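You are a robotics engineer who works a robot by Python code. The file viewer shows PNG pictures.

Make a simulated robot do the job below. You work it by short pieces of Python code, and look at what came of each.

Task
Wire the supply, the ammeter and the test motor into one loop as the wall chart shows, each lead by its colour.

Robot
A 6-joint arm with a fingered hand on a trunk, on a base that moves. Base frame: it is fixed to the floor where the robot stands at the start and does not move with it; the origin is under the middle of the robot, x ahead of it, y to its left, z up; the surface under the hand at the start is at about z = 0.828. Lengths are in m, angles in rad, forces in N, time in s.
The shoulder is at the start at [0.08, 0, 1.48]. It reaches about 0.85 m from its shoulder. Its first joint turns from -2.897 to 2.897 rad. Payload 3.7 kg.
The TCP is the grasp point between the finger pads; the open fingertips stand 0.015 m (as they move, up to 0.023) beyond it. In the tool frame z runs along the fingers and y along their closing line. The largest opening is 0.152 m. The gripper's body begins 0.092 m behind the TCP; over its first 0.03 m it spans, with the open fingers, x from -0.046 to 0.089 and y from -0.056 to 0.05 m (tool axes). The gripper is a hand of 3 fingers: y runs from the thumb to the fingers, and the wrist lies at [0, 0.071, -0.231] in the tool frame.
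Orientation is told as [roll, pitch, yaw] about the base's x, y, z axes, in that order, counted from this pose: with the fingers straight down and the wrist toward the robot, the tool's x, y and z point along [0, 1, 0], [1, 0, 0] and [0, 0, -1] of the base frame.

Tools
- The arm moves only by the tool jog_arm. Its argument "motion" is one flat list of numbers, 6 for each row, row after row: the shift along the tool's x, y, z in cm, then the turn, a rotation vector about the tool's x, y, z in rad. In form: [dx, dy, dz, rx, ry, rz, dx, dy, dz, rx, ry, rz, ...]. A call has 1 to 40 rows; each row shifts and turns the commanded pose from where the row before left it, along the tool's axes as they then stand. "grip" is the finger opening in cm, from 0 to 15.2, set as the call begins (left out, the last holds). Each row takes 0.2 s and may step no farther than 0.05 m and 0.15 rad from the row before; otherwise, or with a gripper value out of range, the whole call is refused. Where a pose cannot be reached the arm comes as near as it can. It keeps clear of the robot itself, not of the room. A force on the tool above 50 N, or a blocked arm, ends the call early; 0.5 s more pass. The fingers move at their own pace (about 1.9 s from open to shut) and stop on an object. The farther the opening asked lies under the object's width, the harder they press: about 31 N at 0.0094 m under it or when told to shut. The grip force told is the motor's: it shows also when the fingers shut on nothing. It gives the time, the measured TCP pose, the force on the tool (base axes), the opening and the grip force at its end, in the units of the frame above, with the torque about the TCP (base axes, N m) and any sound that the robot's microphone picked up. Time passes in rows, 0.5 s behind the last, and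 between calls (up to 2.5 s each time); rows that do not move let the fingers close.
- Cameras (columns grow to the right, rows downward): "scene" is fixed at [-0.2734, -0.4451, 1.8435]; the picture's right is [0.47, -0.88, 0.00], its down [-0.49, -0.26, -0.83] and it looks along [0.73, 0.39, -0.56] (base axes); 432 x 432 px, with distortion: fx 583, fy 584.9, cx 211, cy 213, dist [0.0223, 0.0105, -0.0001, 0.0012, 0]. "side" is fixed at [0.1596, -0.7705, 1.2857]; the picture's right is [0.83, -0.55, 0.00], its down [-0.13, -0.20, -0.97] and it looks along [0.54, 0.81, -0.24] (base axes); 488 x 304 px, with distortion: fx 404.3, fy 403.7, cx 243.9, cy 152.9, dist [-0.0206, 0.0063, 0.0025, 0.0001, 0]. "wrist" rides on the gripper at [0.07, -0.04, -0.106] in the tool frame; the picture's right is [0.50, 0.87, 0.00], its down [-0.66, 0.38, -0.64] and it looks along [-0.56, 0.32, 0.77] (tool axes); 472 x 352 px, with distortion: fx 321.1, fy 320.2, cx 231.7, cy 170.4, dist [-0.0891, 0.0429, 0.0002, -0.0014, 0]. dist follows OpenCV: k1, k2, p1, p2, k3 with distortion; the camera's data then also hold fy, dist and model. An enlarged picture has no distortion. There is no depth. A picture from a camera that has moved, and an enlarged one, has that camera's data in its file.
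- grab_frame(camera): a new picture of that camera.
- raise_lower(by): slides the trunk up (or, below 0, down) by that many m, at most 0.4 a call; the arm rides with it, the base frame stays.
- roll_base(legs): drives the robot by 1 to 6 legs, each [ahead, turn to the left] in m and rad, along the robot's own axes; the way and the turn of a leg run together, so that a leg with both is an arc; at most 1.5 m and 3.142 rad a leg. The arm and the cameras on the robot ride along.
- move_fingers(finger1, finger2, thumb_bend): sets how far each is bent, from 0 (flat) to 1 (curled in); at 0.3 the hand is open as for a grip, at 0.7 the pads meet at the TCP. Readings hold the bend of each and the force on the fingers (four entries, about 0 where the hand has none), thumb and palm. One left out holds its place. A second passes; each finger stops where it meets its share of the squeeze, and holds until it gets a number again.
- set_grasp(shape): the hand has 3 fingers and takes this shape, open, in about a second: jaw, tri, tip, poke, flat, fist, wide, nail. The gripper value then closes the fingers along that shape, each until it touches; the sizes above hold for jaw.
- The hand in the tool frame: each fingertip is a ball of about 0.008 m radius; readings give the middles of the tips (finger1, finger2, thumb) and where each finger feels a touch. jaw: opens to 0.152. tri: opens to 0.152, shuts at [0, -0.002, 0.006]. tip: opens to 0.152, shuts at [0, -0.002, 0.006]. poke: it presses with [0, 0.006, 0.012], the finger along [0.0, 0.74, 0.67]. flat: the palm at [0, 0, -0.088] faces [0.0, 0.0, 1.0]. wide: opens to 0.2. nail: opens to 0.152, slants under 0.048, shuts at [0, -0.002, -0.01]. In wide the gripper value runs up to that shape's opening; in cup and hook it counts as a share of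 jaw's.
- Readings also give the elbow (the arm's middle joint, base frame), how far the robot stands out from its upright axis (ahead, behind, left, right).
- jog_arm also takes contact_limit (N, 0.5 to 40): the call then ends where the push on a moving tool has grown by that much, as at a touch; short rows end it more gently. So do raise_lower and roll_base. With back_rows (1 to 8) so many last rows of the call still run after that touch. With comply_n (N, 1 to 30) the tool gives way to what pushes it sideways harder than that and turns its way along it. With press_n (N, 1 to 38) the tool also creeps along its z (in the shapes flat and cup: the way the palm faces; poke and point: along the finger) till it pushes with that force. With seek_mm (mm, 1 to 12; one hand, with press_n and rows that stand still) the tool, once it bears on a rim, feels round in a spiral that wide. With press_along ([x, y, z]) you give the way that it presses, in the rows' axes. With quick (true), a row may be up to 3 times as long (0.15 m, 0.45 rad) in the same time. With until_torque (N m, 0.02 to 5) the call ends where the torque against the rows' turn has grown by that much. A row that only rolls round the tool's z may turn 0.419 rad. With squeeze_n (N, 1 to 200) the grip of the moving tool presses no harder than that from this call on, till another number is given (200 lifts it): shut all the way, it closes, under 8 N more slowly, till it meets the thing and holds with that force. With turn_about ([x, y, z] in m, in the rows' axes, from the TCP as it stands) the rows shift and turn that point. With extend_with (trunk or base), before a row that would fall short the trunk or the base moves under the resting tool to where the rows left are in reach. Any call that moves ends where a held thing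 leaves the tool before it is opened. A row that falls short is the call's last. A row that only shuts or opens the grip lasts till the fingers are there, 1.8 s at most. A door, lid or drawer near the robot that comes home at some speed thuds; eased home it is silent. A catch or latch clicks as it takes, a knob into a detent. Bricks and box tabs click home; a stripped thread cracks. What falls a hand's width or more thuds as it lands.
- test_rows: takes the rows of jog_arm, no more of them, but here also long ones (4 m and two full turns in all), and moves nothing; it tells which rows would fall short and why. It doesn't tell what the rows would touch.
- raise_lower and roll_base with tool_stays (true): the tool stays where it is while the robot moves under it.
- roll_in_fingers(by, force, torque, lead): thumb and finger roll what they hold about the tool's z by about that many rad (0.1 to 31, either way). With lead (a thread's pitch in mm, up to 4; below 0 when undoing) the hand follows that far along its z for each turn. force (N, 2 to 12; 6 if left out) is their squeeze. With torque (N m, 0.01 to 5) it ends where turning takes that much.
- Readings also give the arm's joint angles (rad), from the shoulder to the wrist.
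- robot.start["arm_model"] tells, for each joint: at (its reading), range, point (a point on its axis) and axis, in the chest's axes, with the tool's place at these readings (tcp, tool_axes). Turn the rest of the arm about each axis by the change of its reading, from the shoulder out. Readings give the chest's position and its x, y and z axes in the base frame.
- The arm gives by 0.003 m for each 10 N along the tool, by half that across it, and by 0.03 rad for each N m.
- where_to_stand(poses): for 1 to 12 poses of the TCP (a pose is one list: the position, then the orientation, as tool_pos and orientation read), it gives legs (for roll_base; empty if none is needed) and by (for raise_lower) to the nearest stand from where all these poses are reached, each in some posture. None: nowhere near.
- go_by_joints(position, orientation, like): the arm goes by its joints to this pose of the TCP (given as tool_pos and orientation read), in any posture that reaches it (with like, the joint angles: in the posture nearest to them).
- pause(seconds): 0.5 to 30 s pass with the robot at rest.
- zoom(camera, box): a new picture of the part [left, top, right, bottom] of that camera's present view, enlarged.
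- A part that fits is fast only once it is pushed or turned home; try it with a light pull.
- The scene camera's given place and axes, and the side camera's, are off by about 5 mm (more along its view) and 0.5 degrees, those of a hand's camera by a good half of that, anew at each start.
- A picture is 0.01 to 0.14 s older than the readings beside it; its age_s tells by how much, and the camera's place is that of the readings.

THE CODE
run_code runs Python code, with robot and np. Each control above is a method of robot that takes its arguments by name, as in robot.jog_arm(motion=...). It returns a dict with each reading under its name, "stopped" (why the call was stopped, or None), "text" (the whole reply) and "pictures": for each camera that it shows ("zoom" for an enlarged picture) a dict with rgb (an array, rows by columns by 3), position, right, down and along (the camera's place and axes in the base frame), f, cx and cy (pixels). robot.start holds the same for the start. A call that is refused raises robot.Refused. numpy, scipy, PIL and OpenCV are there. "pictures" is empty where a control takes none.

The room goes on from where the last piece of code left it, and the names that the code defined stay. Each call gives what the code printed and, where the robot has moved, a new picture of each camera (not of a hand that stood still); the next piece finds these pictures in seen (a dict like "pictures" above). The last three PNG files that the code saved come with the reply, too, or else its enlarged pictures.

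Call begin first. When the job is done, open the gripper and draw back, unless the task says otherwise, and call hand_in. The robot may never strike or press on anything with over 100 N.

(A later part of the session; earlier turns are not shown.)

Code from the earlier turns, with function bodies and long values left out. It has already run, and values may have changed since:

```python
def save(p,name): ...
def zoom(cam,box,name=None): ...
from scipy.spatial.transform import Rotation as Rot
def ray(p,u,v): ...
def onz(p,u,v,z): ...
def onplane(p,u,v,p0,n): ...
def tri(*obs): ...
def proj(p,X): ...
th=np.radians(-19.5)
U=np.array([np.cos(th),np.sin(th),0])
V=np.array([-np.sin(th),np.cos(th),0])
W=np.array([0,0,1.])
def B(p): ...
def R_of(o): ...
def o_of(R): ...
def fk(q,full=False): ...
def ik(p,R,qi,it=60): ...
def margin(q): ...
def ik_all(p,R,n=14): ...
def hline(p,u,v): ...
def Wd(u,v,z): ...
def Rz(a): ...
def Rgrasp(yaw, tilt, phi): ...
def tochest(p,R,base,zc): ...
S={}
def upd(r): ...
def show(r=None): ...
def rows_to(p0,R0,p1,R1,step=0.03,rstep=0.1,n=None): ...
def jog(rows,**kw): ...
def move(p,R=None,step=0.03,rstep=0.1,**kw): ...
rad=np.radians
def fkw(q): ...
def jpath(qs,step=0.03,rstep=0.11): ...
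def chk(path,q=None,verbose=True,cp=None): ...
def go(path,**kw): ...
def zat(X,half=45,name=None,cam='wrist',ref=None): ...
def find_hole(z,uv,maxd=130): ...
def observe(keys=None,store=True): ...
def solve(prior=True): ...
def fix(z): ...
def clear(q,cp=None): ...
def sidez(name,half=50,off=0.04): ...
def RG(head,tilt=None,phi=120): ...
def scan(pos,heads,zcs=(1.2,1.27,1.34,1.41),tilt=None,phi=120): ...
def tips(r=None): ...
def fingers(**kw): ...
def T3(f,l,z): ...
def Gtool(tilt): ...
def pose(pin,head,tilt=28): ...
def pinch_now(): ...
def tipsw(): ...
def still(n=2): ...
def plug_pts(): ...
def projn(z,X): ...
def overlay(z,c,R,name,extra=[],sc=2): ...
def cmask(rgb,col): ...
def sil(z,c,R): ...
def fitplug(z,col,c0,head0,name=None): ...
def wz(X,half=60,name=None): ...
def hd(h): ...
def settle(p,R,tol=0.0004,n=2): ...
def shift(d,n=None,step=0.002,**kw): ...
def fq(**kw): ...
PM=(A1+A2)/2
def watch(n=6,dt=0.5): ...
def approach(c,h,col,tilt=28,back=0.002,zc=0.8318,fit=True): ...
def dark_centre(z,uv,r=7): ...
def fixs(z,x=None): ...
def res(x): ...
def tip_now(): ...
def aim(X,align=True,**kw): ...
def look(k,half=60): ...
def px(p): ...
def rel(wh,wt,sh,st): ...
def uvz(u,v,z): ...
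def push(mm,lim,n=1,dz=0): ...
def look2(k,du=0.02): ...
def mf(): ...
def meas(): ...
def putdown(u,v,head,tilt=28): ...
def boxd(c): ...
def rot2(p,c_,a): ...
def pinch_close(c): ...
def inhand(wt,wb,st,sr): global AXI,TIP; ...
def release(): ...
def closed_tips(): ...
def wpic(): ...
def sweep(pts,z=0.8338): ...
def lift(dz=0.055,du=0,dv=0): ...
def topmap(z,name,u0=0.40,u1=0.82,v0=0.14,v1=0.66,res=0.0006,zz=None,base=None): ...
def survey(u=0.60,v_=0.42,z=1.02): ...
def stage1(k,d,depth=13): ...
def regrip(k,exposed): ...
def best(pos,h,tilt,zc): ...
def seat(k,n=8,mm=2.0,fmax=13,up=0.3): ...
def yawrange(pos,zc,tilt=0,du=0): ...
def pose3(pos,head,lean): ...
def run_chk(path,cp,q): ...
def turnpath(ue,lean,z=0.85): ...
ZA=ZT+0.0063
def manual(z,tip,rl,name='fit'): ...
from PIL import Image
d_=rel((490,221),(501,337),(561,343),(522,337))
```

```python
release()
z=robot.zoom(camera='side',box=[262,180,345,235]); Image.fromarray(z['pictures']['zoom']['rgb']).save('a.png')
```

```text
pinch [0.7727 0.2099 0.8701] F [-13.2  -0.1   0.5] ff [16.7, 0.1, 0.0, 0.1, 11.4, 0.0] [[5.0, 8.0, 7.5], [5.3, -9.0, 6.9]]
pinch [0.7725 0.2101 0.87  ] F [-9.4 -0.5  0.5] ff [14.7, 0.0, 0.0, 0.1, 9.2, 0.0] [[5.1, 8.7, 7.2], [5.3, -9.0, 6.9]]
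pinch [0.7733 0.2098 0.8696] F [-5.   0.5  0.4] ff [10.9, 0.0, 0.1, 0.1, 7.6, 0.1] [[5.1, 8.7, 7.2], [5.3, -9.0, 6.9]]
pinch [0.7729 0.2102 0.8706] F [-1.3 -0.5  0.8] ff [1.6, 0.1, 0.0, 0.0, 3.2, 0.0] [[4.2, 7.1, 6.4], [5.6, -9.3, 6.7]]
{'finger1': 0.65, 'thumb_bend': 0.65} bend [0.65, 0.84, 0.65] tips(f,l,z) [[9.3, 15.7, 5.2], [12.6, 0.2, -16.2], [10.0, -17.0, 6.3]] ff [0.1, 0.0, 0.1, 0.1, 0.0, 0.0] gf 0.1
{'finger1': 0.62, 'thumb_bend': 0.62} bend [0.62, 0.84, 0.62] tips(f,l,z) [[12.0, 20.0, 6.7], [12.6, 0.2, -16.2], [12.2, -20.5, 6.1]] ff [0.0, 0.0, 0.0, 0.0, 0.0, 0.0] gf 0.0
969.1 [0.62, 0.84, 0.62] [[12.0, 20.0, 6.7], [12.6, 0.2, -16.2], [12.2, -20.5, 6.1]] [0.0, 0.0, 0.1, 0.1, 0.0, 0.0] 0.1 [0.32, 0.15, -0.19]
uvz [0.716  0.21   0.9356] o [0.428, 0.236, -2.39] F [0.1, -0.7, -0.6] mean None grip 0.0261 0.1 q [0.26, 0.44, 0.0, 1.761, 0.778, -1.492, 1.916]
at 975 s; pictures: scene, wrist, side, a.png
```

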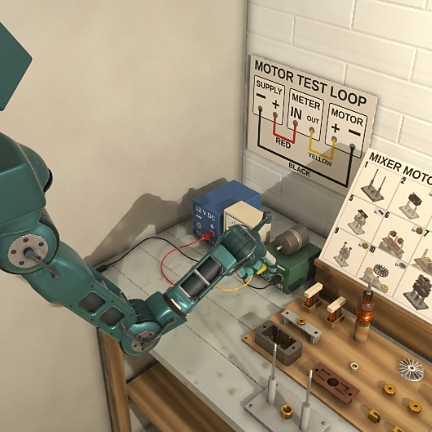

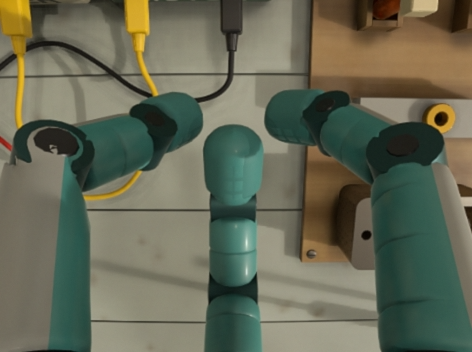

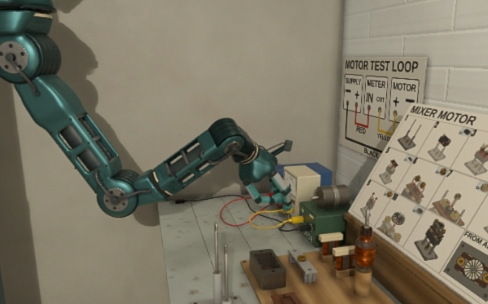

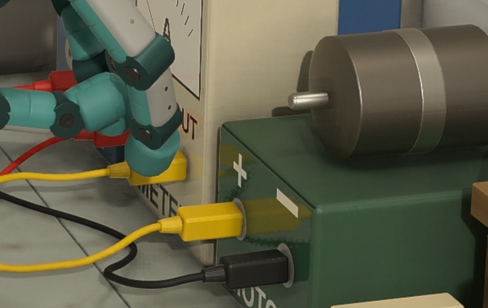

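```python
go([pose(Wd(0.64,0.27,0.99),0,35)],step=0.02)
r=robot.raise_lower(by=0.09,tool_stays=True); upd(r); show()
survey(0.58,0.47,1.02)
print(S['cp'])
```

```text
ok margin 0.27 wall 0.129 palm-box top 0.110 elbow sing 1.51 q [ 0.16  0.22  0.    2.3   0.72 -1.58  2.11]
uvz [0.6304 0.2692 0.9917] o [0.546, 0.291, -2.354] F [-0.1, -0.9, 1.0] mean None grip 0.0261 0.1 q [0.161, 0.227, 0.0, 2.297, 0.723, -1.581, 2.112]
uvz [0.6315 0.2699 0.9902] o [0.542, 0.289, -2.352] F [-0.1, 0.1, -0.9] mean None grip 0.0261 0.1 q [0.162, 0.059, 0.0, 2.107, 0.752, -1.318, 1.871]
ok margin 0.31 wall 0.094 palm top 0.210 palm sing 1.06 q [-0.62  0.    0.    2.24  0.02 -1.06  2.48]
uvz [0.5682 0.4724 1.0194] o [0.634, 0.329, -2.326] F [0.3, -1.1, -1.4] mean None grip 0.1517 0.1 q [-0.635, -0.003, 0.0, 2.241, 0.007, -1.052, 2.487]
[0.1812 0.2061 1.3794]
at 983 s; pictures: scene, wrist, side, map.png
```

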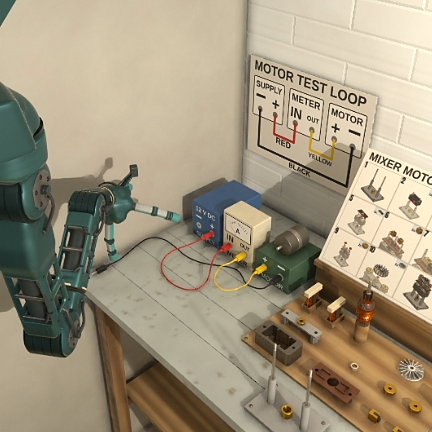

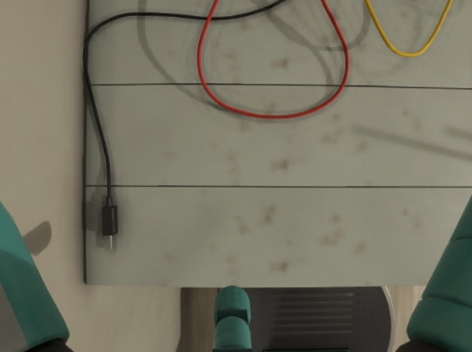

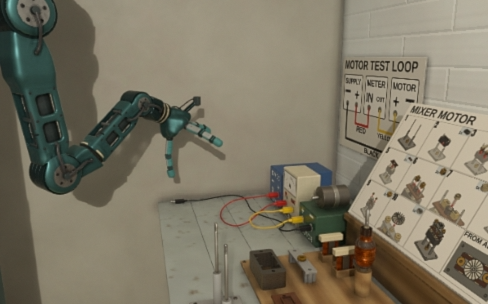

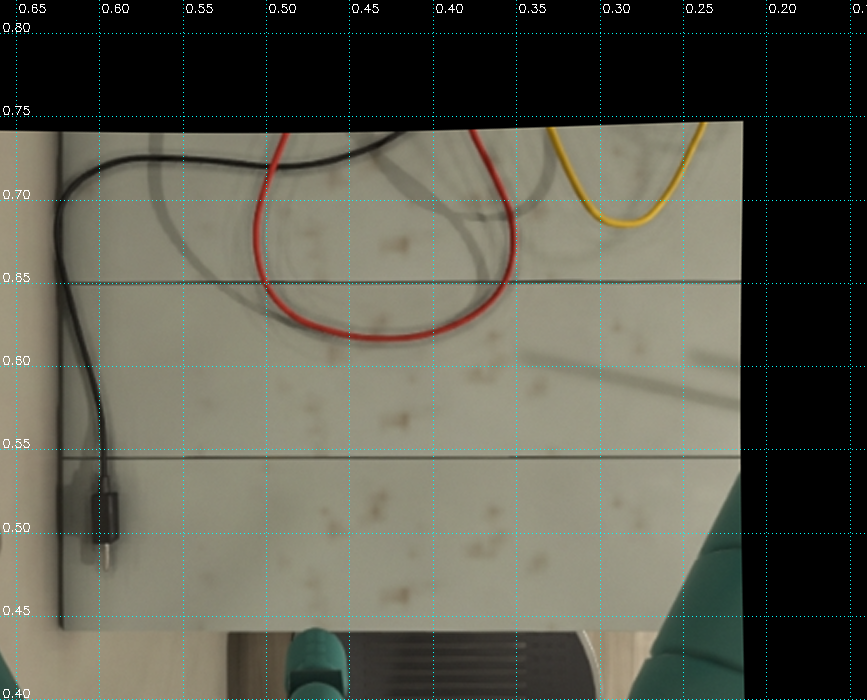

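```python
fingers(finger1=0.0,finger2=0.0,thumb_bend=0.28)
r=S['r']; print({k:v for k,v in r.items() if k not in('text','pictures')})
tw=tipsw(); TT=np.array([S['R'].T@(Wd(*t)-S['p']) for t in tw]); print(TT)
```

```text
{'finger1': 0.0, 'finger2': 0.0, 'thumb_bend': 0.28} bend [0.04, 0.0, 0.02] tips(f,l,z) [[56.0, 97.9, -12.1], [-114.0, 0.8, -12.8], [42.8, -74.9, 4.9]] ff [0.0, 0.0, 0.0, 0.0, 0.1, 0.0] gf 0.1
{'stopped': None, 'clock': 983.8, 'tool_pos': [0.6931, 0.2537, 1.0203], 'orientation': [0.631, 0.331, -2.328], 'contact_force': [0.1, -1.4, -0.2], 'mean force': [0.32, 0.12, 0.06], 'wrist_torque': [0.02, 0.02, 0.03], 'grip_width': 0.1601, 'gripper_force': 0.1, 'shape': 'fingers', 'bend': [0.04, 0.0, 0.02], 'finger forces': [0.0, 0.0, 0.0, 0.0, 0.1, 0.0], 'fingertips': [[0.0975, 0.0568, -0.0121], [-0.0983, 0.0577, -0.0128], [-0.0004, -0.0863, 0.0049]], 'joint angles': [-0.632, -0.003, 0.0, 2.241, 0.012, -1.051, 2.484], 'elbow': [0.2863, 0.1876, 1.0382], 'trunk travel left (down, up)': [-0.742, 0.098], 'robot x, y, heading': [0.1812, 0.2054, -0.334], 'stands out': [0.517, 0.268, 0.305, 0.304], 'chest position': [0.1812, 0.2062, 1.3794], 'chest axes': [[0.9436, -0.3311, 0.0], [0.3311, 0.9436, -0.0001], [0.0, 0.0001, 1.0]]}
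[[ 0.0975  0.0568 -0.0121]
 [-0.0983  0.0577 -0.0128]
 [-0.0004 -0.0863  0.0049]]
at 984 s; pictures: scene, wrist, side
```

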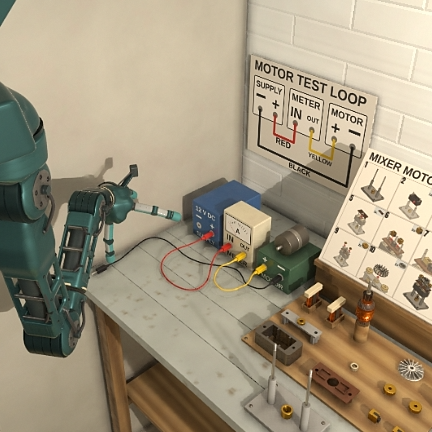

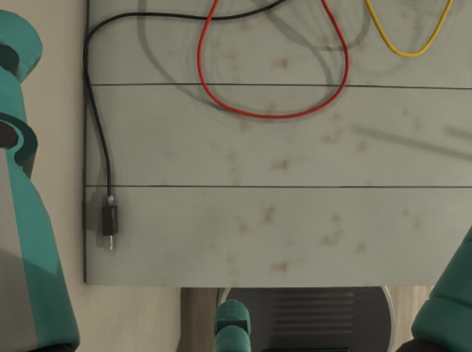

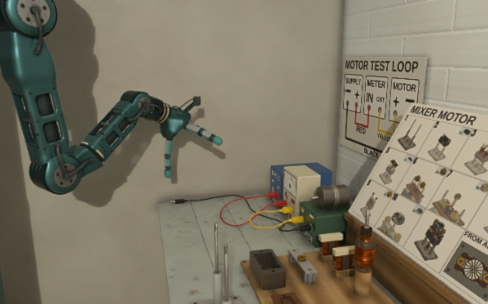

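```python
TH=TT[2].copy()
def tpose(u,v_,zz,head):
    R=Rz(th+rad(head))@Gtool(0).T
    return Wd(u,v_,zz)-R@TH,R
for hh in (15,22,30):
    print(hh); chk([tpose(0.56,0.58,0.93,hh),tpose(0.56,0.61,0.87,hh),tpose(0.56,0.611,0.831,hh),tpose(0.55,0.46,0.831,hh)])
```

```text
15
ok margin 0.34 wall 0.036 palm top 0.076 palm sing 1.13 q [-0.16  0.1   0.    1.69  0.63 -1.48  2.04]
22
ok margin 0.34 wall 0.039 palm top 0.076 palm sing 1.12 q [-0.14  0.15  0.    1.62  0.67 -1.55  1.92]
30
ok margin 0.32 wall 0.033 cam top 0.076 palm sing 1.12 q [-0.13  0.22  0.    1.54  0.69 -1.63  1.79]
at 984 s; pictures: none, as the robot has not moved
```

```python
go([tpose(0.56,0.58,0.93,22)],step=0.015)
r=move(*tpose(0.56,0.607,0.862,22),step=0.004,contact_limit=3); print(r['stopped']); show(); print(tipsw())
a=zat(Wd(0.55,0.60,0.84),35,cam='side'); b=zat(Wd(0.55,0.60,0.84),40,cam='scene')
Image.fromarray(a['rgb']).save('a.png'); Image.fromarray(b['rgb']).save('b.png')
```

```text
ok margin 0.34 wall 0.070 palm top 0.175 palm sing 1.12 q [-0.44  0.35  0.    1.73  0.57 -1.63  2.32]
uvz [0.5492 0.4932 0.9348] o [-0.004, -0.003, -2.045] F [0.5, 0.1, -0.4] mean None grip 0.1599 0.0 q [-0.442, 0.351, 0.0, 1.719, 0.565, -1.634, 2.314]
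None
uvz [0.5483 0.5229 0.8654] o [-0.001, -0.001, -2.05] F [0.1, 0.2, -0.2] mean None grip 0.1599 0.0 q [-0.506, 0.335, 0.0, 1.473, 0.548, -1.372, 2.231]
[[0.637  0.4532 0.8775]
 [0.443  0.4794 0.8784]
 [0.5598 0.6084 0.8604]]
at 990 s; pictures: scene, wrist, side, a.png, b.png
```

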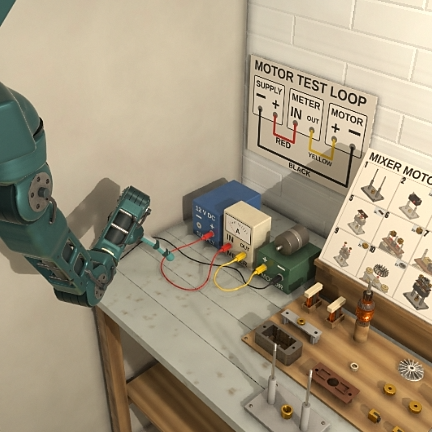

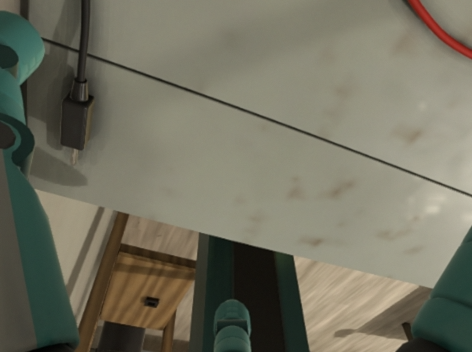

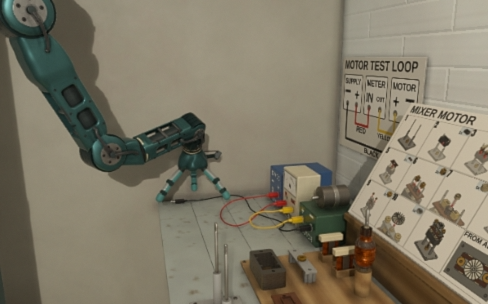

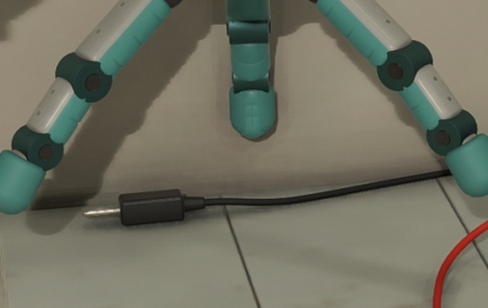

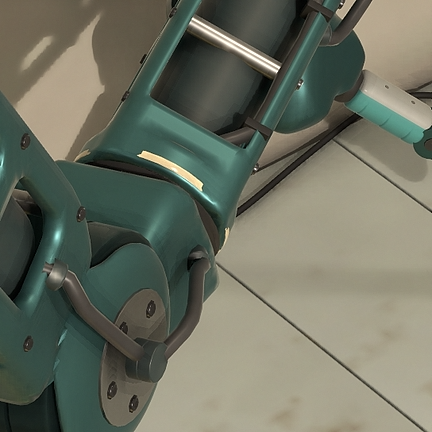

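```python
r=move(*tpose(0.562,0.610,0.845,22),step=0.002,contact_limit=2); print(r['stopped'],tipsw()[2],r['finger forces'])
if not r['stopped']:
    r=move(*tpose(0.562,0.610,0.8325,22),step=0.001,contact_limit=2); print(r['stopped'],tipsw()[2],r['finger forces'])
a=zat(Wd(0.55,0.60,0.83),35,cam='side'); Image.fromarray(a['rgb']).save('a.png')
```

```text
None [0.5607 0.6088 0.8456] [0.0, 0.0, 0.0, 0.0, 0.1, 0.0]
None [0.5652 0.6109 0.8324] [0.0, 0.0, 0.1, 0.1, 0.1, 0.0]
at 995 s; pictures: scene, wrist, side, a.png
```

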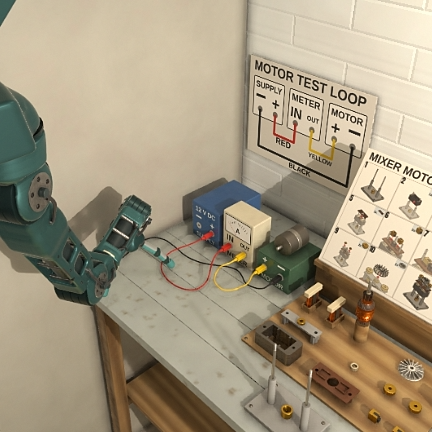

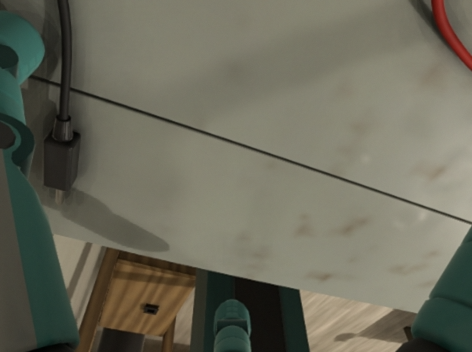

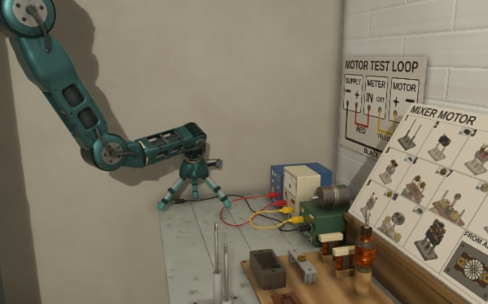

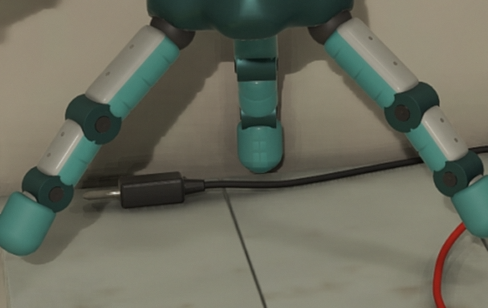

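```python
r=shift(uvz(0,0,-5),step=0.0005,contact_limit=1.5); print(r['stopped'],tipsw()[2],r['finger forces']); F=mf()
r=shift(uvz(0,0,0.8),step=0.0005); print(tipsw()[2]); F=mf()
ims=[]
for i in range(2):
    r=shift(uvz(0,-20,0),step=0.003,contact_limit=4); print(r['stopped'],tipsw()[2],r['finger forces'])
    ims.append(zat(Wd(0.56,0.57,0.83),45,cam='side')['rgb'])
Image.fromarray(np.hstack(ims)).save('seq.png')
```

```text
None [0.5637 0.6104 0.8289] [0.1, 0.0, 0.0, 0.0, 0.2, 0.0]
pinch [0.5599 0.5278 0.8279] F [-0.2 -0.  -0.1] ff [0.1, 0.0, 0.0, 0.1, 0.1, 0.0] [[56.0, 97.9, -12.1], [46.8, -81.6, 0.8]]
[0.5645 0.6112 0.8276]
pinch [0.5592 0.5277 0.8273] F [0.1 0.1 0. ] ff [0.0, 0.1, 0.0, 0.1, 0.0, 0.0] [[56.0, 97.9, -12.1], [44.4, -75.4, 5.5]]
None [0.5657 0.5933 0.829 ] [0.0, 0.1, 0.1, 0.0, 0.0, 0.0]
None [0.565  0.5726 0.8275] [0.0, 0.1, 0.0, 0.0, 0.0, 0.1]
at 1004 s; pictures: scene, wrist, side, seq.png
```

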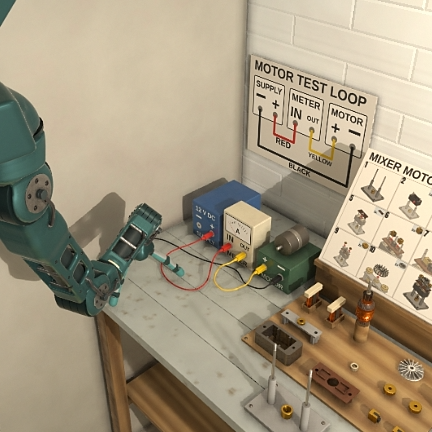

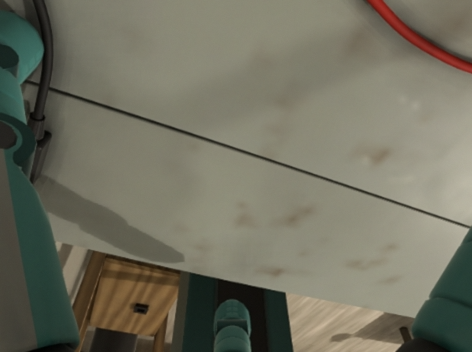

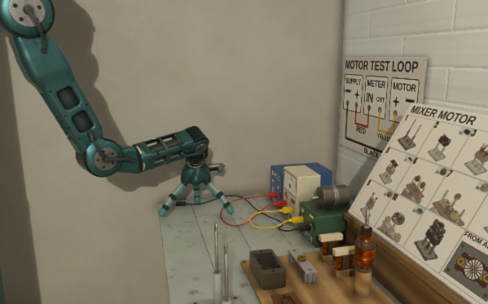

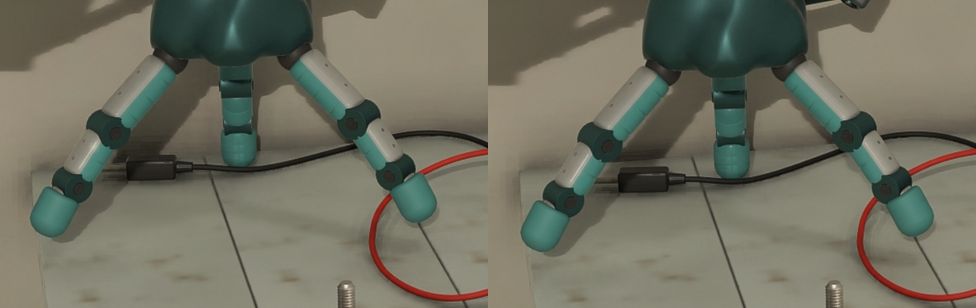

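```python
ims=[]
for i in range(4):
    r=shift(uvz(-2,-20,0),step=0.003,contact_limit=4); print(r['stopped'],tipsw()[2],r['finger forces'])
    ims.append(zat(Wd(0.56,0.53,0.83),45,cam='side')['rgb'])
Image.fromarray(np.vstack([np.hstack(ims[:2]),np.hstack(ims[2:])])).save('seq.png')
```

```text
None [0.5635 0.5528 0.8291] [0.0, 0.0, 0.0, 0.0, 0.0, 0.0]
None [0.5609 0.5316 0.8288] [0.0, 0.0, 0.0, 0.1, 0.1, 0.0]
None [0.5576 0.5114 0.8289] [0.0, 0.1, 0.1, 0.1, 0.0, 0.0]
None [0.5553 0.4919 0.8283] [0.0, 0.0, 0.0, 0.1, 0.0, 0.0]
at 1011 s; pictures: scene, wrist, side, seq.png
```

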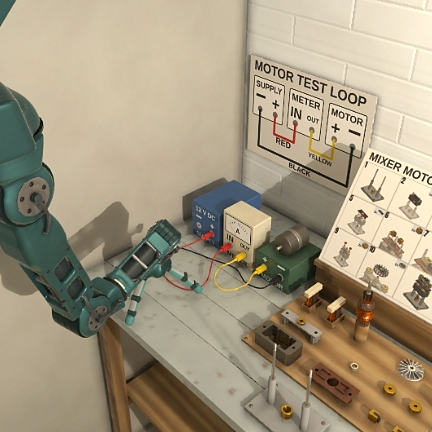

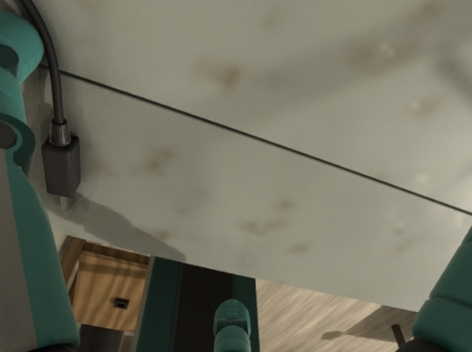

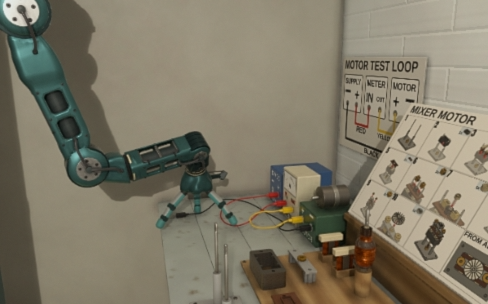

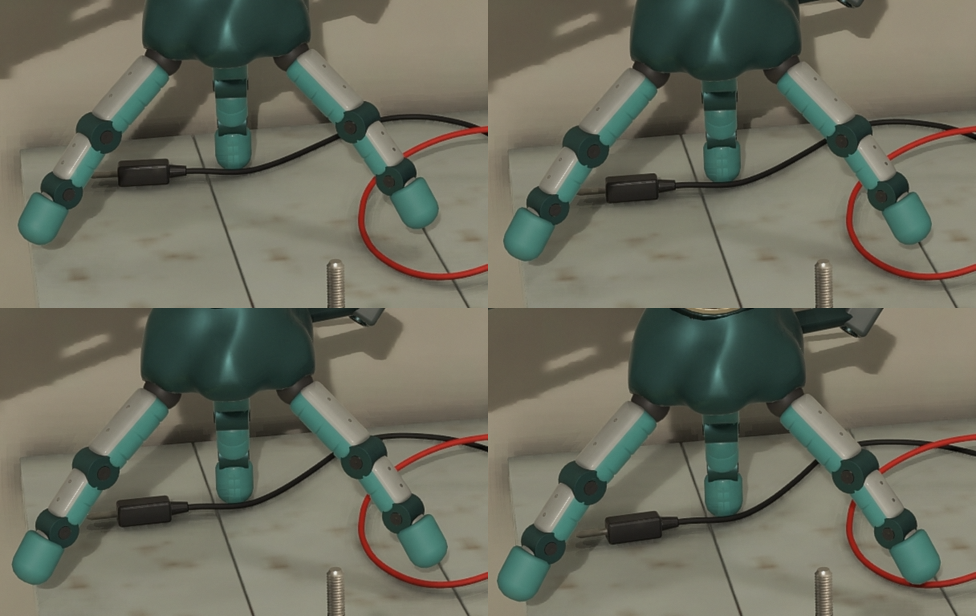

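```python
r=shift(uvz(0,8,3),step=0.002)
r=shift(uvz(0,0,60),step=0.008)
go([pose(Wd(0.58,0.45,0.99),10,25)],step=0.02)
survey(0.60,0.46,1.03)
```

```text
ok margin 0.39 wall 0.125 palm top 0.152 palm sing 1.38 q [-0.38  0.1   0.    2.17  0.44 -1.38  2.29]
uvz [0.5702 0.448  0.9921] o [0.38, 0.218, -2.225] F [-0.9, 0.6, 0.2] mean None grip 0.1598 0.1 q [-0.38, 0.101, 0.0, 2.169, 0.438, -1.377, 2.29]
ok margin 0.34 wall 0.104 palm top 0.210 elbow sing 1.10 q [-0.55  0.05  0.    2.23  0.1  -1.1   2.42]
uvz [0.5898 0.4603 1.0302] o [0.632, 0.326, -2.326] F [-0.9, 0.7, -0.9] mean None grip 0.1514 0.1 q [-0.552, 0.047, 0.0, 2.229, 0.093, -1.098, 2.416]
at 1020 s; pictures: scene, wrist, side, map.png
```

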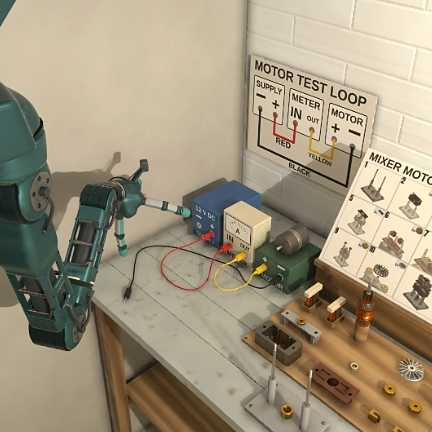

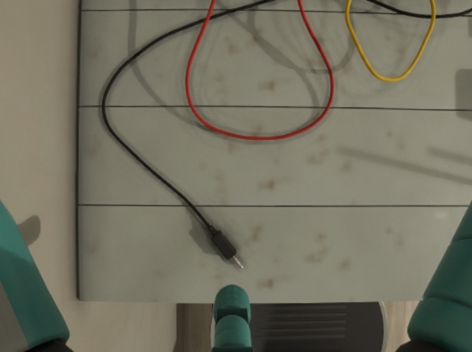

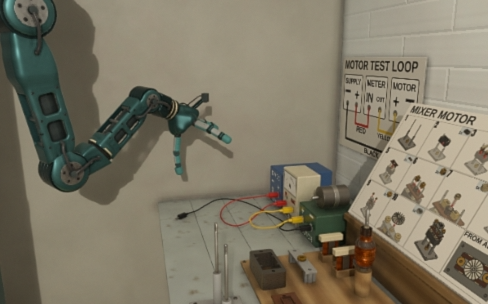

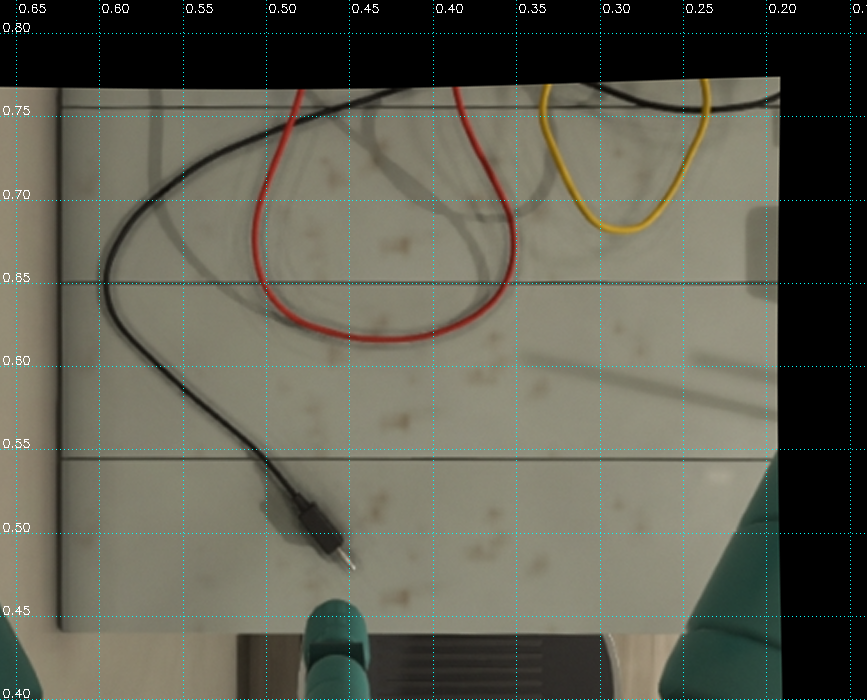

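```python
gg=Wd(0.505,0.468,0.8313)
for tilt_ in (28,24,20,15,0):
    print(tilt_,[(zc_,[yawrange(gg,zc_,tilt_,du_) for du_ in (0,0.04)]) for zc_ in (1.40,1.44,1.47)])
print(S['r']['trunk travel left (down, up)'],S['cp'])
```

```text
28 [(1.4, [[-5, 85], [0, 85]]), (1.44, [[0, 105], [None, None]]), (1.47, [[0, 95], None])]
24 [(1.4, [[-5, 85], [0, 85]]), (1.44, [[-5, 110], [0, 100]]), (1.47, [[-5, 100], [0, 115]])]
20 [(1.4, [[-5, 85], [-5, 85]]), (1.44, [[-5, 115], [0, 100]]), (1.47, [[-5, 100], [0, 120]])]
15 [(1.4, [[-10, 85], [-5, 85]]), (1.44, [[-10, 125], [-5, 100]]), (1.47, [[-10, 105], [-5, 130]])]
0 [(1.4, [[-15, 85], [-10, 80]]), (1.44, [[-15, 115], [-15, 100]]), (1.47, [[-15, 130], [-15, 295]])]
[-0.742, 0.098] [0.1812 0.2061 1.3794]
at 1020 s; pictures: none, as the robot has not moved
```

```python
def sweepq(pos,zc_,fn,hs,du_=0,verbose=False):
    cp_=np.r_[(S['cp']+du_*U)[:2],zc_]
    p_,R_=fn(pos,hs[0]); pc=S['cR'].T@(p_-cp_)
    qq,ok=ik(pc,S['cR'].T@R_,[-np.arctan2(pc[1],pc[0]-0.08),0.3,0,1.3,0.5,-1.3,1.9]); mm=9; last=None
    for a_ in hs:
        p_,R_=fn(pos,a_); qq,ok=ik(S['cR'].T@(p_-cp_),S['cR'].T@R_,qq)
        if verbose and a_%20==0: print(a_,ok,qq.round(2))
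        if not ok: return last,-1
        mm=min(mm,margin(qq)); last=a_
    return last,round(mm,2)
hs=list(range(0,225,5))
sweepq(gg,1.47,lambda p,h_:pose(p,h_,0),hs,verbose=True)
def pose4(pos,head,lean,dirn):
    ax_=np.cross(W,hd(dirn))
    R=Rot.from_rotvec(rad(lean)*ax_).as_matrix()@Rz(th+rad(head))@Gtool(0).T
    return np.array(pos)-R@PM,R
for zc_ in (1.38,1.41,1.44,1.47):
    print(zc_,[(ln,sweepq(gg,zc_,lambda p,h_:pose4(p,h_,ln,213),hs)) for ln in (0,5,10,15,20,28)])
```

```text
0 True [-0.49  0.08  0.    1.38  0.45 -0.89  2.41]
20 True [-0.43  0.13  0.    1.31  0.64 -1.09  1.98]
40 True [-0.39  0.2   0.    1.21  0.71 -1.31  1.64]
60 True [-0.38  0.3   0.    1.08  0.69 -1.51  1.34]
80 True [-0.4   0.4   0.    0.92  0.61 -1.66  1.04]
100 True [-0.43  0.5   0.    0.73  0.48 -1.75  0.74]
120 True [-0.47  0.62  0.    0.5   0.3  -1.75  0.43]
1.38 [(0, (80, -1)), (5, (85, -1)), (10, (90, -1)), (15, (100, -1)), (20, (110, -1)), (28, (135, -1))]
1.41 [(0, (95, -1)), (5, (100, -1)), (10, (105, -1)), (15, (115, -1)), (20, (135, -1)), (28, (220, np.float64(0.1)))]
1.44 [(0, (220, np.float64(0.03))), (5, (220, np.float64(0.0))), (10, (220, np.float64(0.01))), (15, (220, np.float64(0.05))), (20, (220, np.float64(0.1))), (28, (220, np.float64(0.21)))]
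1.47 [(0, (130, -1)), (5, (220, np.float64(0.17))), (10, (220, np.float64(0.16))), (15, (220, np.float64(0.18))), (20, (220, np.float64(0.22))), (28, (220, np.float64(0.33)))]
at 1020 s; pictures: none, as the robot has not moved
```

```python
robot.move_fingers(finger1=0.56,thumb_bend=0.56,finger2=0.6); upd(robot.pause(seconds=0.5))
go([pose(Wd(0.56,0.47,0.95),15,20)],step=0.02)
r=robot.raise_lower(by=1.468-S['cp'][2],tool_stays=True); upd(r); show()
up_=Wd(0.515,0.475,0.875)
path=[pose4(up_,h_,8,213) for h_ in (30,90,150,190)]+[pose4(up_,218,3,213)]
print(chk(path))
for ln in (-15,-10,-5,0,3):
    print(ln,chk(path+[pose4(gg,218,ln,213)])[0])
```

```text
ok margin 0.35 wall 0.105 palm top 0.185 palm sing 1.14 q [-0.42  0.09  0.    2.07  0.49 -1.37  2.24]
uvz [0.5511 0.4656 0.952 ] o [0.306, 0.173, -2.146] F [-0.3, 0.4, 0.4] mean None grip 0.0454 0.1 q [-0.419, 0.087, 0.0, 2.063, 0.487, -1.363, 2.239]
uvz [0.5518 0.4671 0.951 ] o [0.306, 0.173, -2.148] F [0.4, 1.4, 0.1] mean None grip 0.0454 0.1 q [-0.421, 0.016, 0.0, 1.792, 0.55, -1.066, 2.061]
IK fails at [0.5189 0.4689 0.8809] [-0.495   0.428   0.      1.0681  0.2553 -2.0071  0.3763]
(False, array([-0.495 ,  0.428 ,  0.    ,  1.0681,  0.2553, -2.0071,  0.3763]))
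IK fails at [0.5189 0.4689 0.8809] [-0.495   0.428   0.      1.0681  0.2553 -2.0071  0.3763]
-15 False
IK fails at [0.5189 0.4689 0.8809] [-0.495   0.428   0.      1.0681  0.2553 -2.0071  0.3763]
-10 False
IK fails at [0.5189 0.4689 0.8809] [-0.495   0.428   0.      1.0681  0.2553 -2.0071  0.3763]
-5 False
IK fails at [0.5189 0.4689 0.8809] [-0.495   0.428   0.      1.0681  0.2553 -2.0071  0.3763]
0 False
IK fails at [0.5189 0.4689 0.8809] [-0.495   0.428   0.      1.0681  0.2553 -2.0071  0.3763]
3 False
at 1025 s; pictures: scene, wrist, side
```

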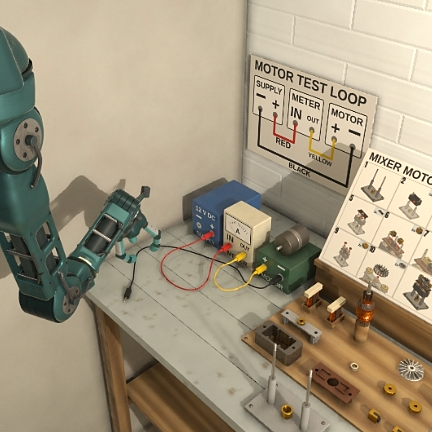

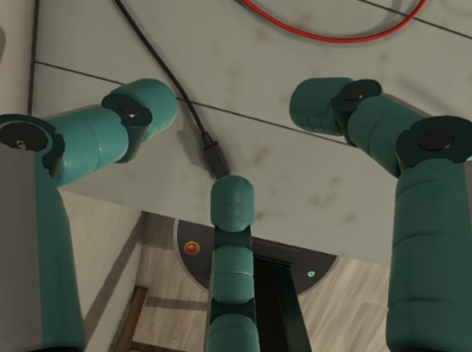

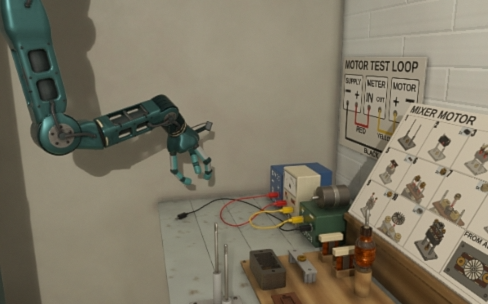

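```python
up_=Wd(0.505,0.468,0.865)
path=[pose4(up_,h_,24,213) for h_ in (30,90,150,190,218)]
print(chk(path))
for ln in (-5,0,3,6,10):
    print(ln); chk(path+[pose4(gg+[0,0,0.02],218,ln,213),pose4(gg,218,ln,213)])
for ln in (8,12,16):
  for zz in (0.84,0.85):
    print('back',ln,zz); chk(path+[pose4(gg,218,6,213),pose4(Wd(0.505,0.47,zz),218,ln,213)]+[pose4(Wd(0.515,0.48,zz),h_,ln,213) for h_ in (170,130,90,50,10)])
```

```text
ok margin 0.13 wall 0.073 wrist top 0.097 palm sing 0.98 q [-0.78  0.11  0.    1.46 -0.62 -1.62 -0.81]
(np.True_, array([-0.7764,  0.1056,  0.    ,  1.4597, -0.6237, -1.622 , -0.8103]))
-5
ok margin 0.13 wall 0.008 wrist top 0.076 palm sing 0.98 q [-0.72  0.68  0.    0.37 -0.55 -1.57 -0.86]
0
ok margin 0.13 wall 0.019 wrist top 0.077 palm sing 0.98 q [-0.73  0.5   0.    0.74 -0.56 -1.66 -0.91]
3
ok margin 0.13 wall 0.026 wrist top 0.077 palm sing 0.98 q [-0.73  0.43  0.    0.86 -0.57 -1.67 -0.9 ]
6
ok margin 0.13 wall 0.032 wrist top 0.077 palm sing 0.98 q [-0.74  0.38  0.    0.96 -0.58 -1.67 -0.89]
10
ok margin 0.13 wall 0.042 wrist top 0.077 palm sing 0.98 q [-0.75  0.31  0.    1.07 -0.58 -1.65 -0.87]
back 8 0.84
ok margin 0.13 wall 0.033 wrist top 0.077 palm sing 0.87 q [-0.47  0.05  0.    1.41  0.63 -0.87  2.09]
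back 8 0.85
ok margin 0.10 wall 0.033 wrist top 0.077 palm sing 0.90 q [-0.47  0.04  0.    1.46  0.61 -0.9   2.12]
back 12 0.84
ok margin 0.13 wall 0.033 wrist top 0.077 palm sing 0.80 q [-0.46  0.01  0.    1.43  0.69 -0.8   2.01]
back 12 0.85
ok margin 0.10 wall 0.033 wrist top 0.077 palm sing 0.83 q [-0.46 -0.    0.    1.48  0.67 -0.83  2.05]
back 16 0.84
ok margin 0.13 wall 0.033 wrist top 0.077 palm sing 0.73 q [-0.46 -0.03  0.    1.44  0.77 -0.73  1.91]
back 16 0.85
ok margin 0.13 wall 0.033 wrist top 0.077 palm sing 0.76 q [-0.46 -0.04  0.    1.49  0.74 -0.76  1.95]
at 1025 s; pictures: none, as the robot has not moved
```

```python
go(path,step=0.012,rstep=0.1)
go([pose4(gg+[0,0,0.03]-0.012*hd(218),218,8,213)],step=0.006,rstep=0.05)
z=wz(Wd(0.505,0.468,ZA),100); overlay(z,None,None,'fit')
```

```text
ok margin 0.13 wall 0.073 wrist top 0.097 palm sing 0.98 q [-0.78  0.11  0.    1.46 -0.62 -1.62 -0.81]
uvz [0.5095 0.4708 0.8748] o [-0.385, -0.175, 1.406] F [0.0, -1.0, -0.1] mean None grip 0.0455 0.0 q [-0.771, 0.106, 0.0, 1.461, -0.621, -1.618, -0.817]
ok margin 0.26 wall 0.030 wrist top 0.106 palm sing 1.68 q [-0.74  0.36  0.    1.11 -0.59 -1.75 -0.95]
uvz [0.5212 0.48   0.8682] o [-0.121, -0.064, 1.373] F [-0.3, -0.9, -0.4] mean None grip 0.0456 0.1 q [-0.737, 0.361, 0.0, 1.108, -0.583, -1.744, -0.948]
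at 1037 s; pictures: scene, wrist, side, fit.png
```

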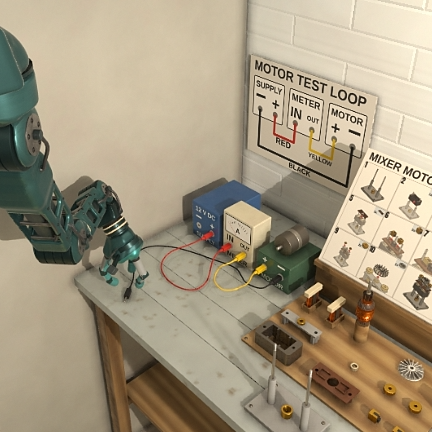

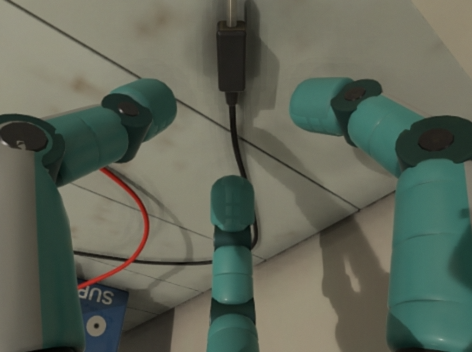

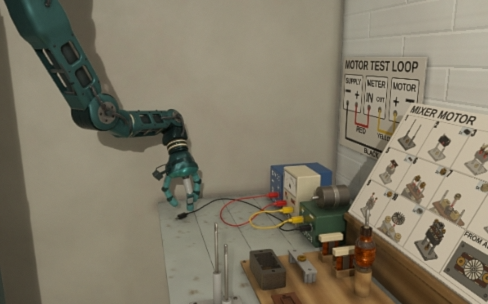

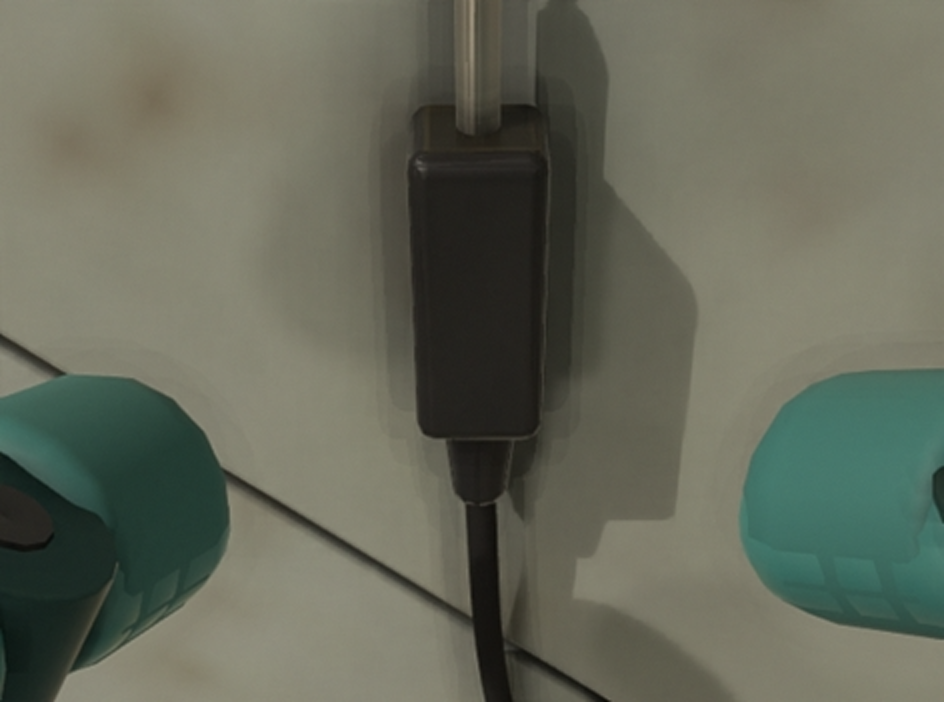

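```python
Fp=onz(z,*px((478,129)),ZA); E_=onz(z,*px((481,493)),ZA); d=Fp-E_; h=np.degrees(np.arctan2(d@V,d@U))%360
c=Fp-0.015*d/np.linalg.norm(d); print(B(c),h,np.linalg.norm(d)); overlay(z,c,Rz(th+rad(h)),'fit')
robot.move_fingers(finger1=0.605,thumb_bend=0.605,finger2=0.845); upd(robot.pause(seconds=0.5))
g=c-0.003*hd(h); g[2]=0.8308
go([pose4(g+[0,0,0.015],h,5,213)],step=0.005,rstep=0.04)
print(chk([pose4(g,h,5,213)]))
r=move(*pose4(g,h,5,213),step=0.002,contact_limit=3.0); print(r['stopped'],'pinch',B(pinch_now()),'want',B(g))
fingers(finger1=0.64,thumb_bend=0.64); print(tipsw())
a=zat(c,100); Image.fromarray(a['rgb']).save('a.png')
b=zat(c,25,cam='side'); Image.fromarray(b['rgb']).save('b.png')
```

```text
[0.5054 0.4685 0.8283] 218.88482301148593 0.03995742568865007
ok margin 0.29 wall 0.028 wrist top 0.092 palm sing 1.72 q [-0.74  0.39  0.    1.   -0.58 -1.72 -0.94]
uvz [0.5153 0.4751 0.8532] o [-0.078, -0.029, 1.389] F [0.1, -0.1, 0.2] mean None grip 0.0322 0.0 q [-0.744, 0.394, 0.0, 0.986, -0.59, -1.714, -0.939]
ok margin 0.35 wall 0.028 wrist top 0.077 palm sing 1.65 q [-0.74  0.41  0.    0.91 -0.58 -1.65 -0.9 ]
(np.True_, array([-0.7393,  0.4086,  0.    ,  0.9084, -0.58  , -1.6535, -0.903 ]))
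STOPPED: stopped in row 8: the force on the tool changed by as much as was asked; the commanded pose now lies on the row's line, as far along as the tool got
stopped in row 8: the force on the tool changed by as much as was asked; the commanded pose now lies on the row's line, as far along as the tool got pinch [0.5063 0.4713 0.8305] want [0.5077 0.4704 0.8308]
{'finger1': 0.64, 'thumb_bend': 0.64} bend [0.65, 0.84, 0.65] tips(f,l,z) [[9.3, 15.5, 6.3], [13.5, 0.5, -15.9], [10.0, -16.6, 6.5]] ff [0.1, 0.0, 0.0, 0.0, 0.0, 0.0] gf 0.2
[[0.4957 0.4827 0.8297]
 [0.5002 0.4672 0.8515]
 [0.5153 0.4572 0.8296]]
at 1043 s; pictures: scene, wrist, side, fit.png, a.png, b.png
```

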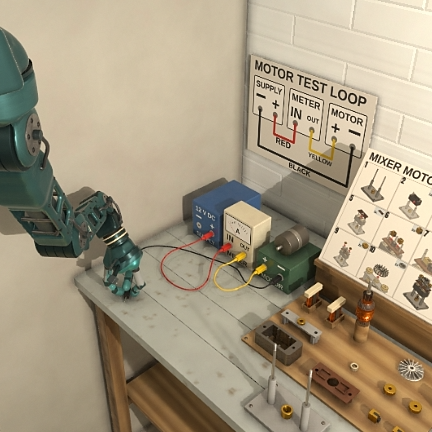

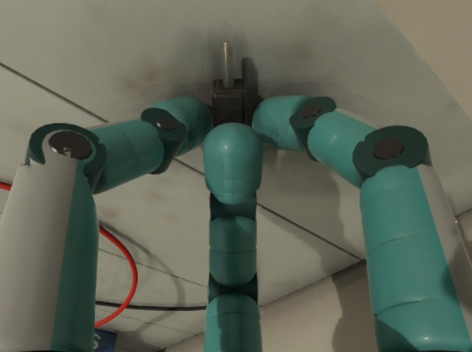

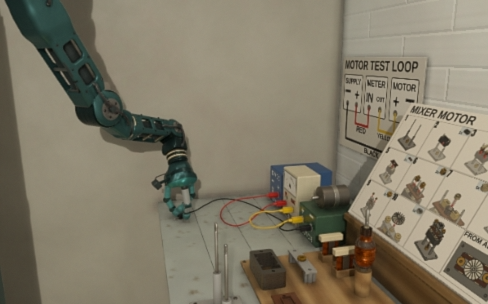

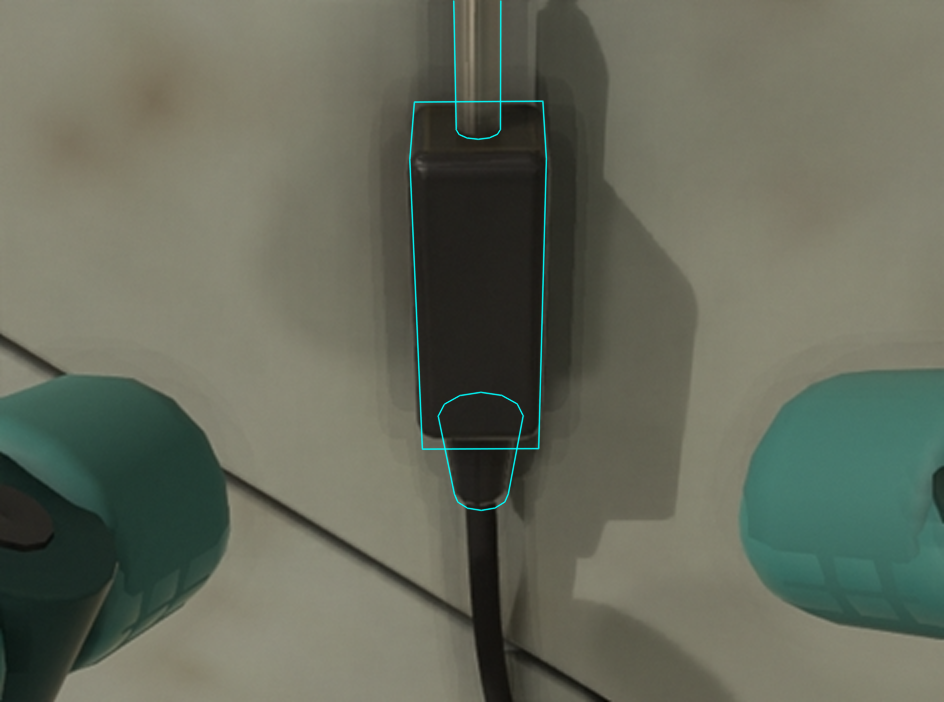

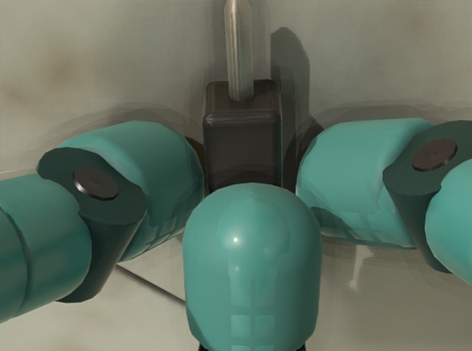

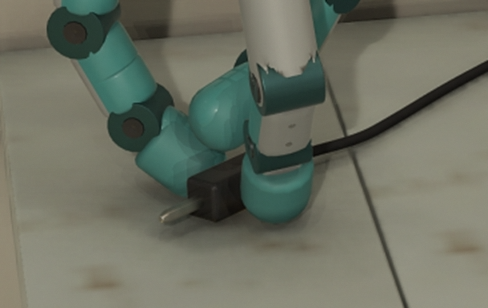

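```python
F=mf()
r=shift(uvz(0,0,0.5),step=0.0005)
pinch_close(c); print(tipsw())
b=zat(c,25,cam='side'); Image.fromarray(b['rgb']).save('b.png')
```

```text
pinch [0.5062 0.4712 0.8304] F [-0.   0.1 -0.2] ff [0.0, 0.0, 0.0, 0.0, 0.0, 0.0] [[9.8, 17.3, 6.6], [10.0, -16.6, 6.5]]
{'finger1': 0.625, 'thumb_bend': 0.655} bend [0.62, 0.84, 0.65] tips(f,l,z) [[10.7, 20.7, 6.0], [13.5, 0.5, -15.9], [9.3, -16.1, 6.1]] ff [0.2, 0.0, 0.0, 0.0, 0.1, 0.0] gf 0.4
{'thumb_bend': 0.675} bend [0.62, 0.84, 0.67] tips(f,l,z) [[10.7, 20.7, 6.0], [13.5, 0.5, -15.9], [7.5, -12.5, 5.8]] ff [0.2, 0.0, 0.0, 0.0, 0.0, 0.1] gf 0.5
{'finger1': 0.72} bend [0.67, 0.84, 0.66] tips(f,l,z) [[5.8, 10.3, 8.7], [13.5, 0.5, -15.9], [7.5, -12.5, 6.0]] ff [13.9, 0.0, 0.0, 0.0, 10.2, 0.0] gf 11.7
1048.2 [0.66, 0.84, 0.67] [[7.3, 12.0, 8.6], [13.5, 0.5, -15.9], [6.9, -11.8, 6.7]] [15.0, 0.1, 0.0, 0.1, 11.0, 0.1] 13.2 [0.46, -0.85, 3.62]
1048.7 [0.66, 0.84, 0.67] [[7.3, 12.0, 8.6], [13.5, 0.5, -15.9], [6.9, -11.8, 6.7]] [14.9, 0.1, 0.0, 0.0, 11.1, 0.0] 12.9 [0.51, -1.37, 3.85]
1051.2 [0.64, 0.84, 0.67] [[7.9, 14.1, 9.4], [13.5, 0.5, -15.9], [5.1, -9.8, 4.8]] [8.7, 0.0, 0.1, 0.1, 8.7, 0.0] 9.0 [0.31, -0.25, -0.44]
1051.7 [0.64, 0.84, 0.67] [[7.9, 14.1, 9.4], [13.5, 0.5, -15.9], [5.1, -9.8, 4.8]] [8.7, 0.0, 0.0, 0.0, 8.8, 0.0] 8.7 [-0.34, 0.0, -0.18]
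[[0.4984 0.481  0.837 ]
 [0.5007 0.4657 0.8617]
 [0.5153 0.464  0.8419]]
at 1052 s; pictures: scene, wrist, side, seq.png, b.png
```

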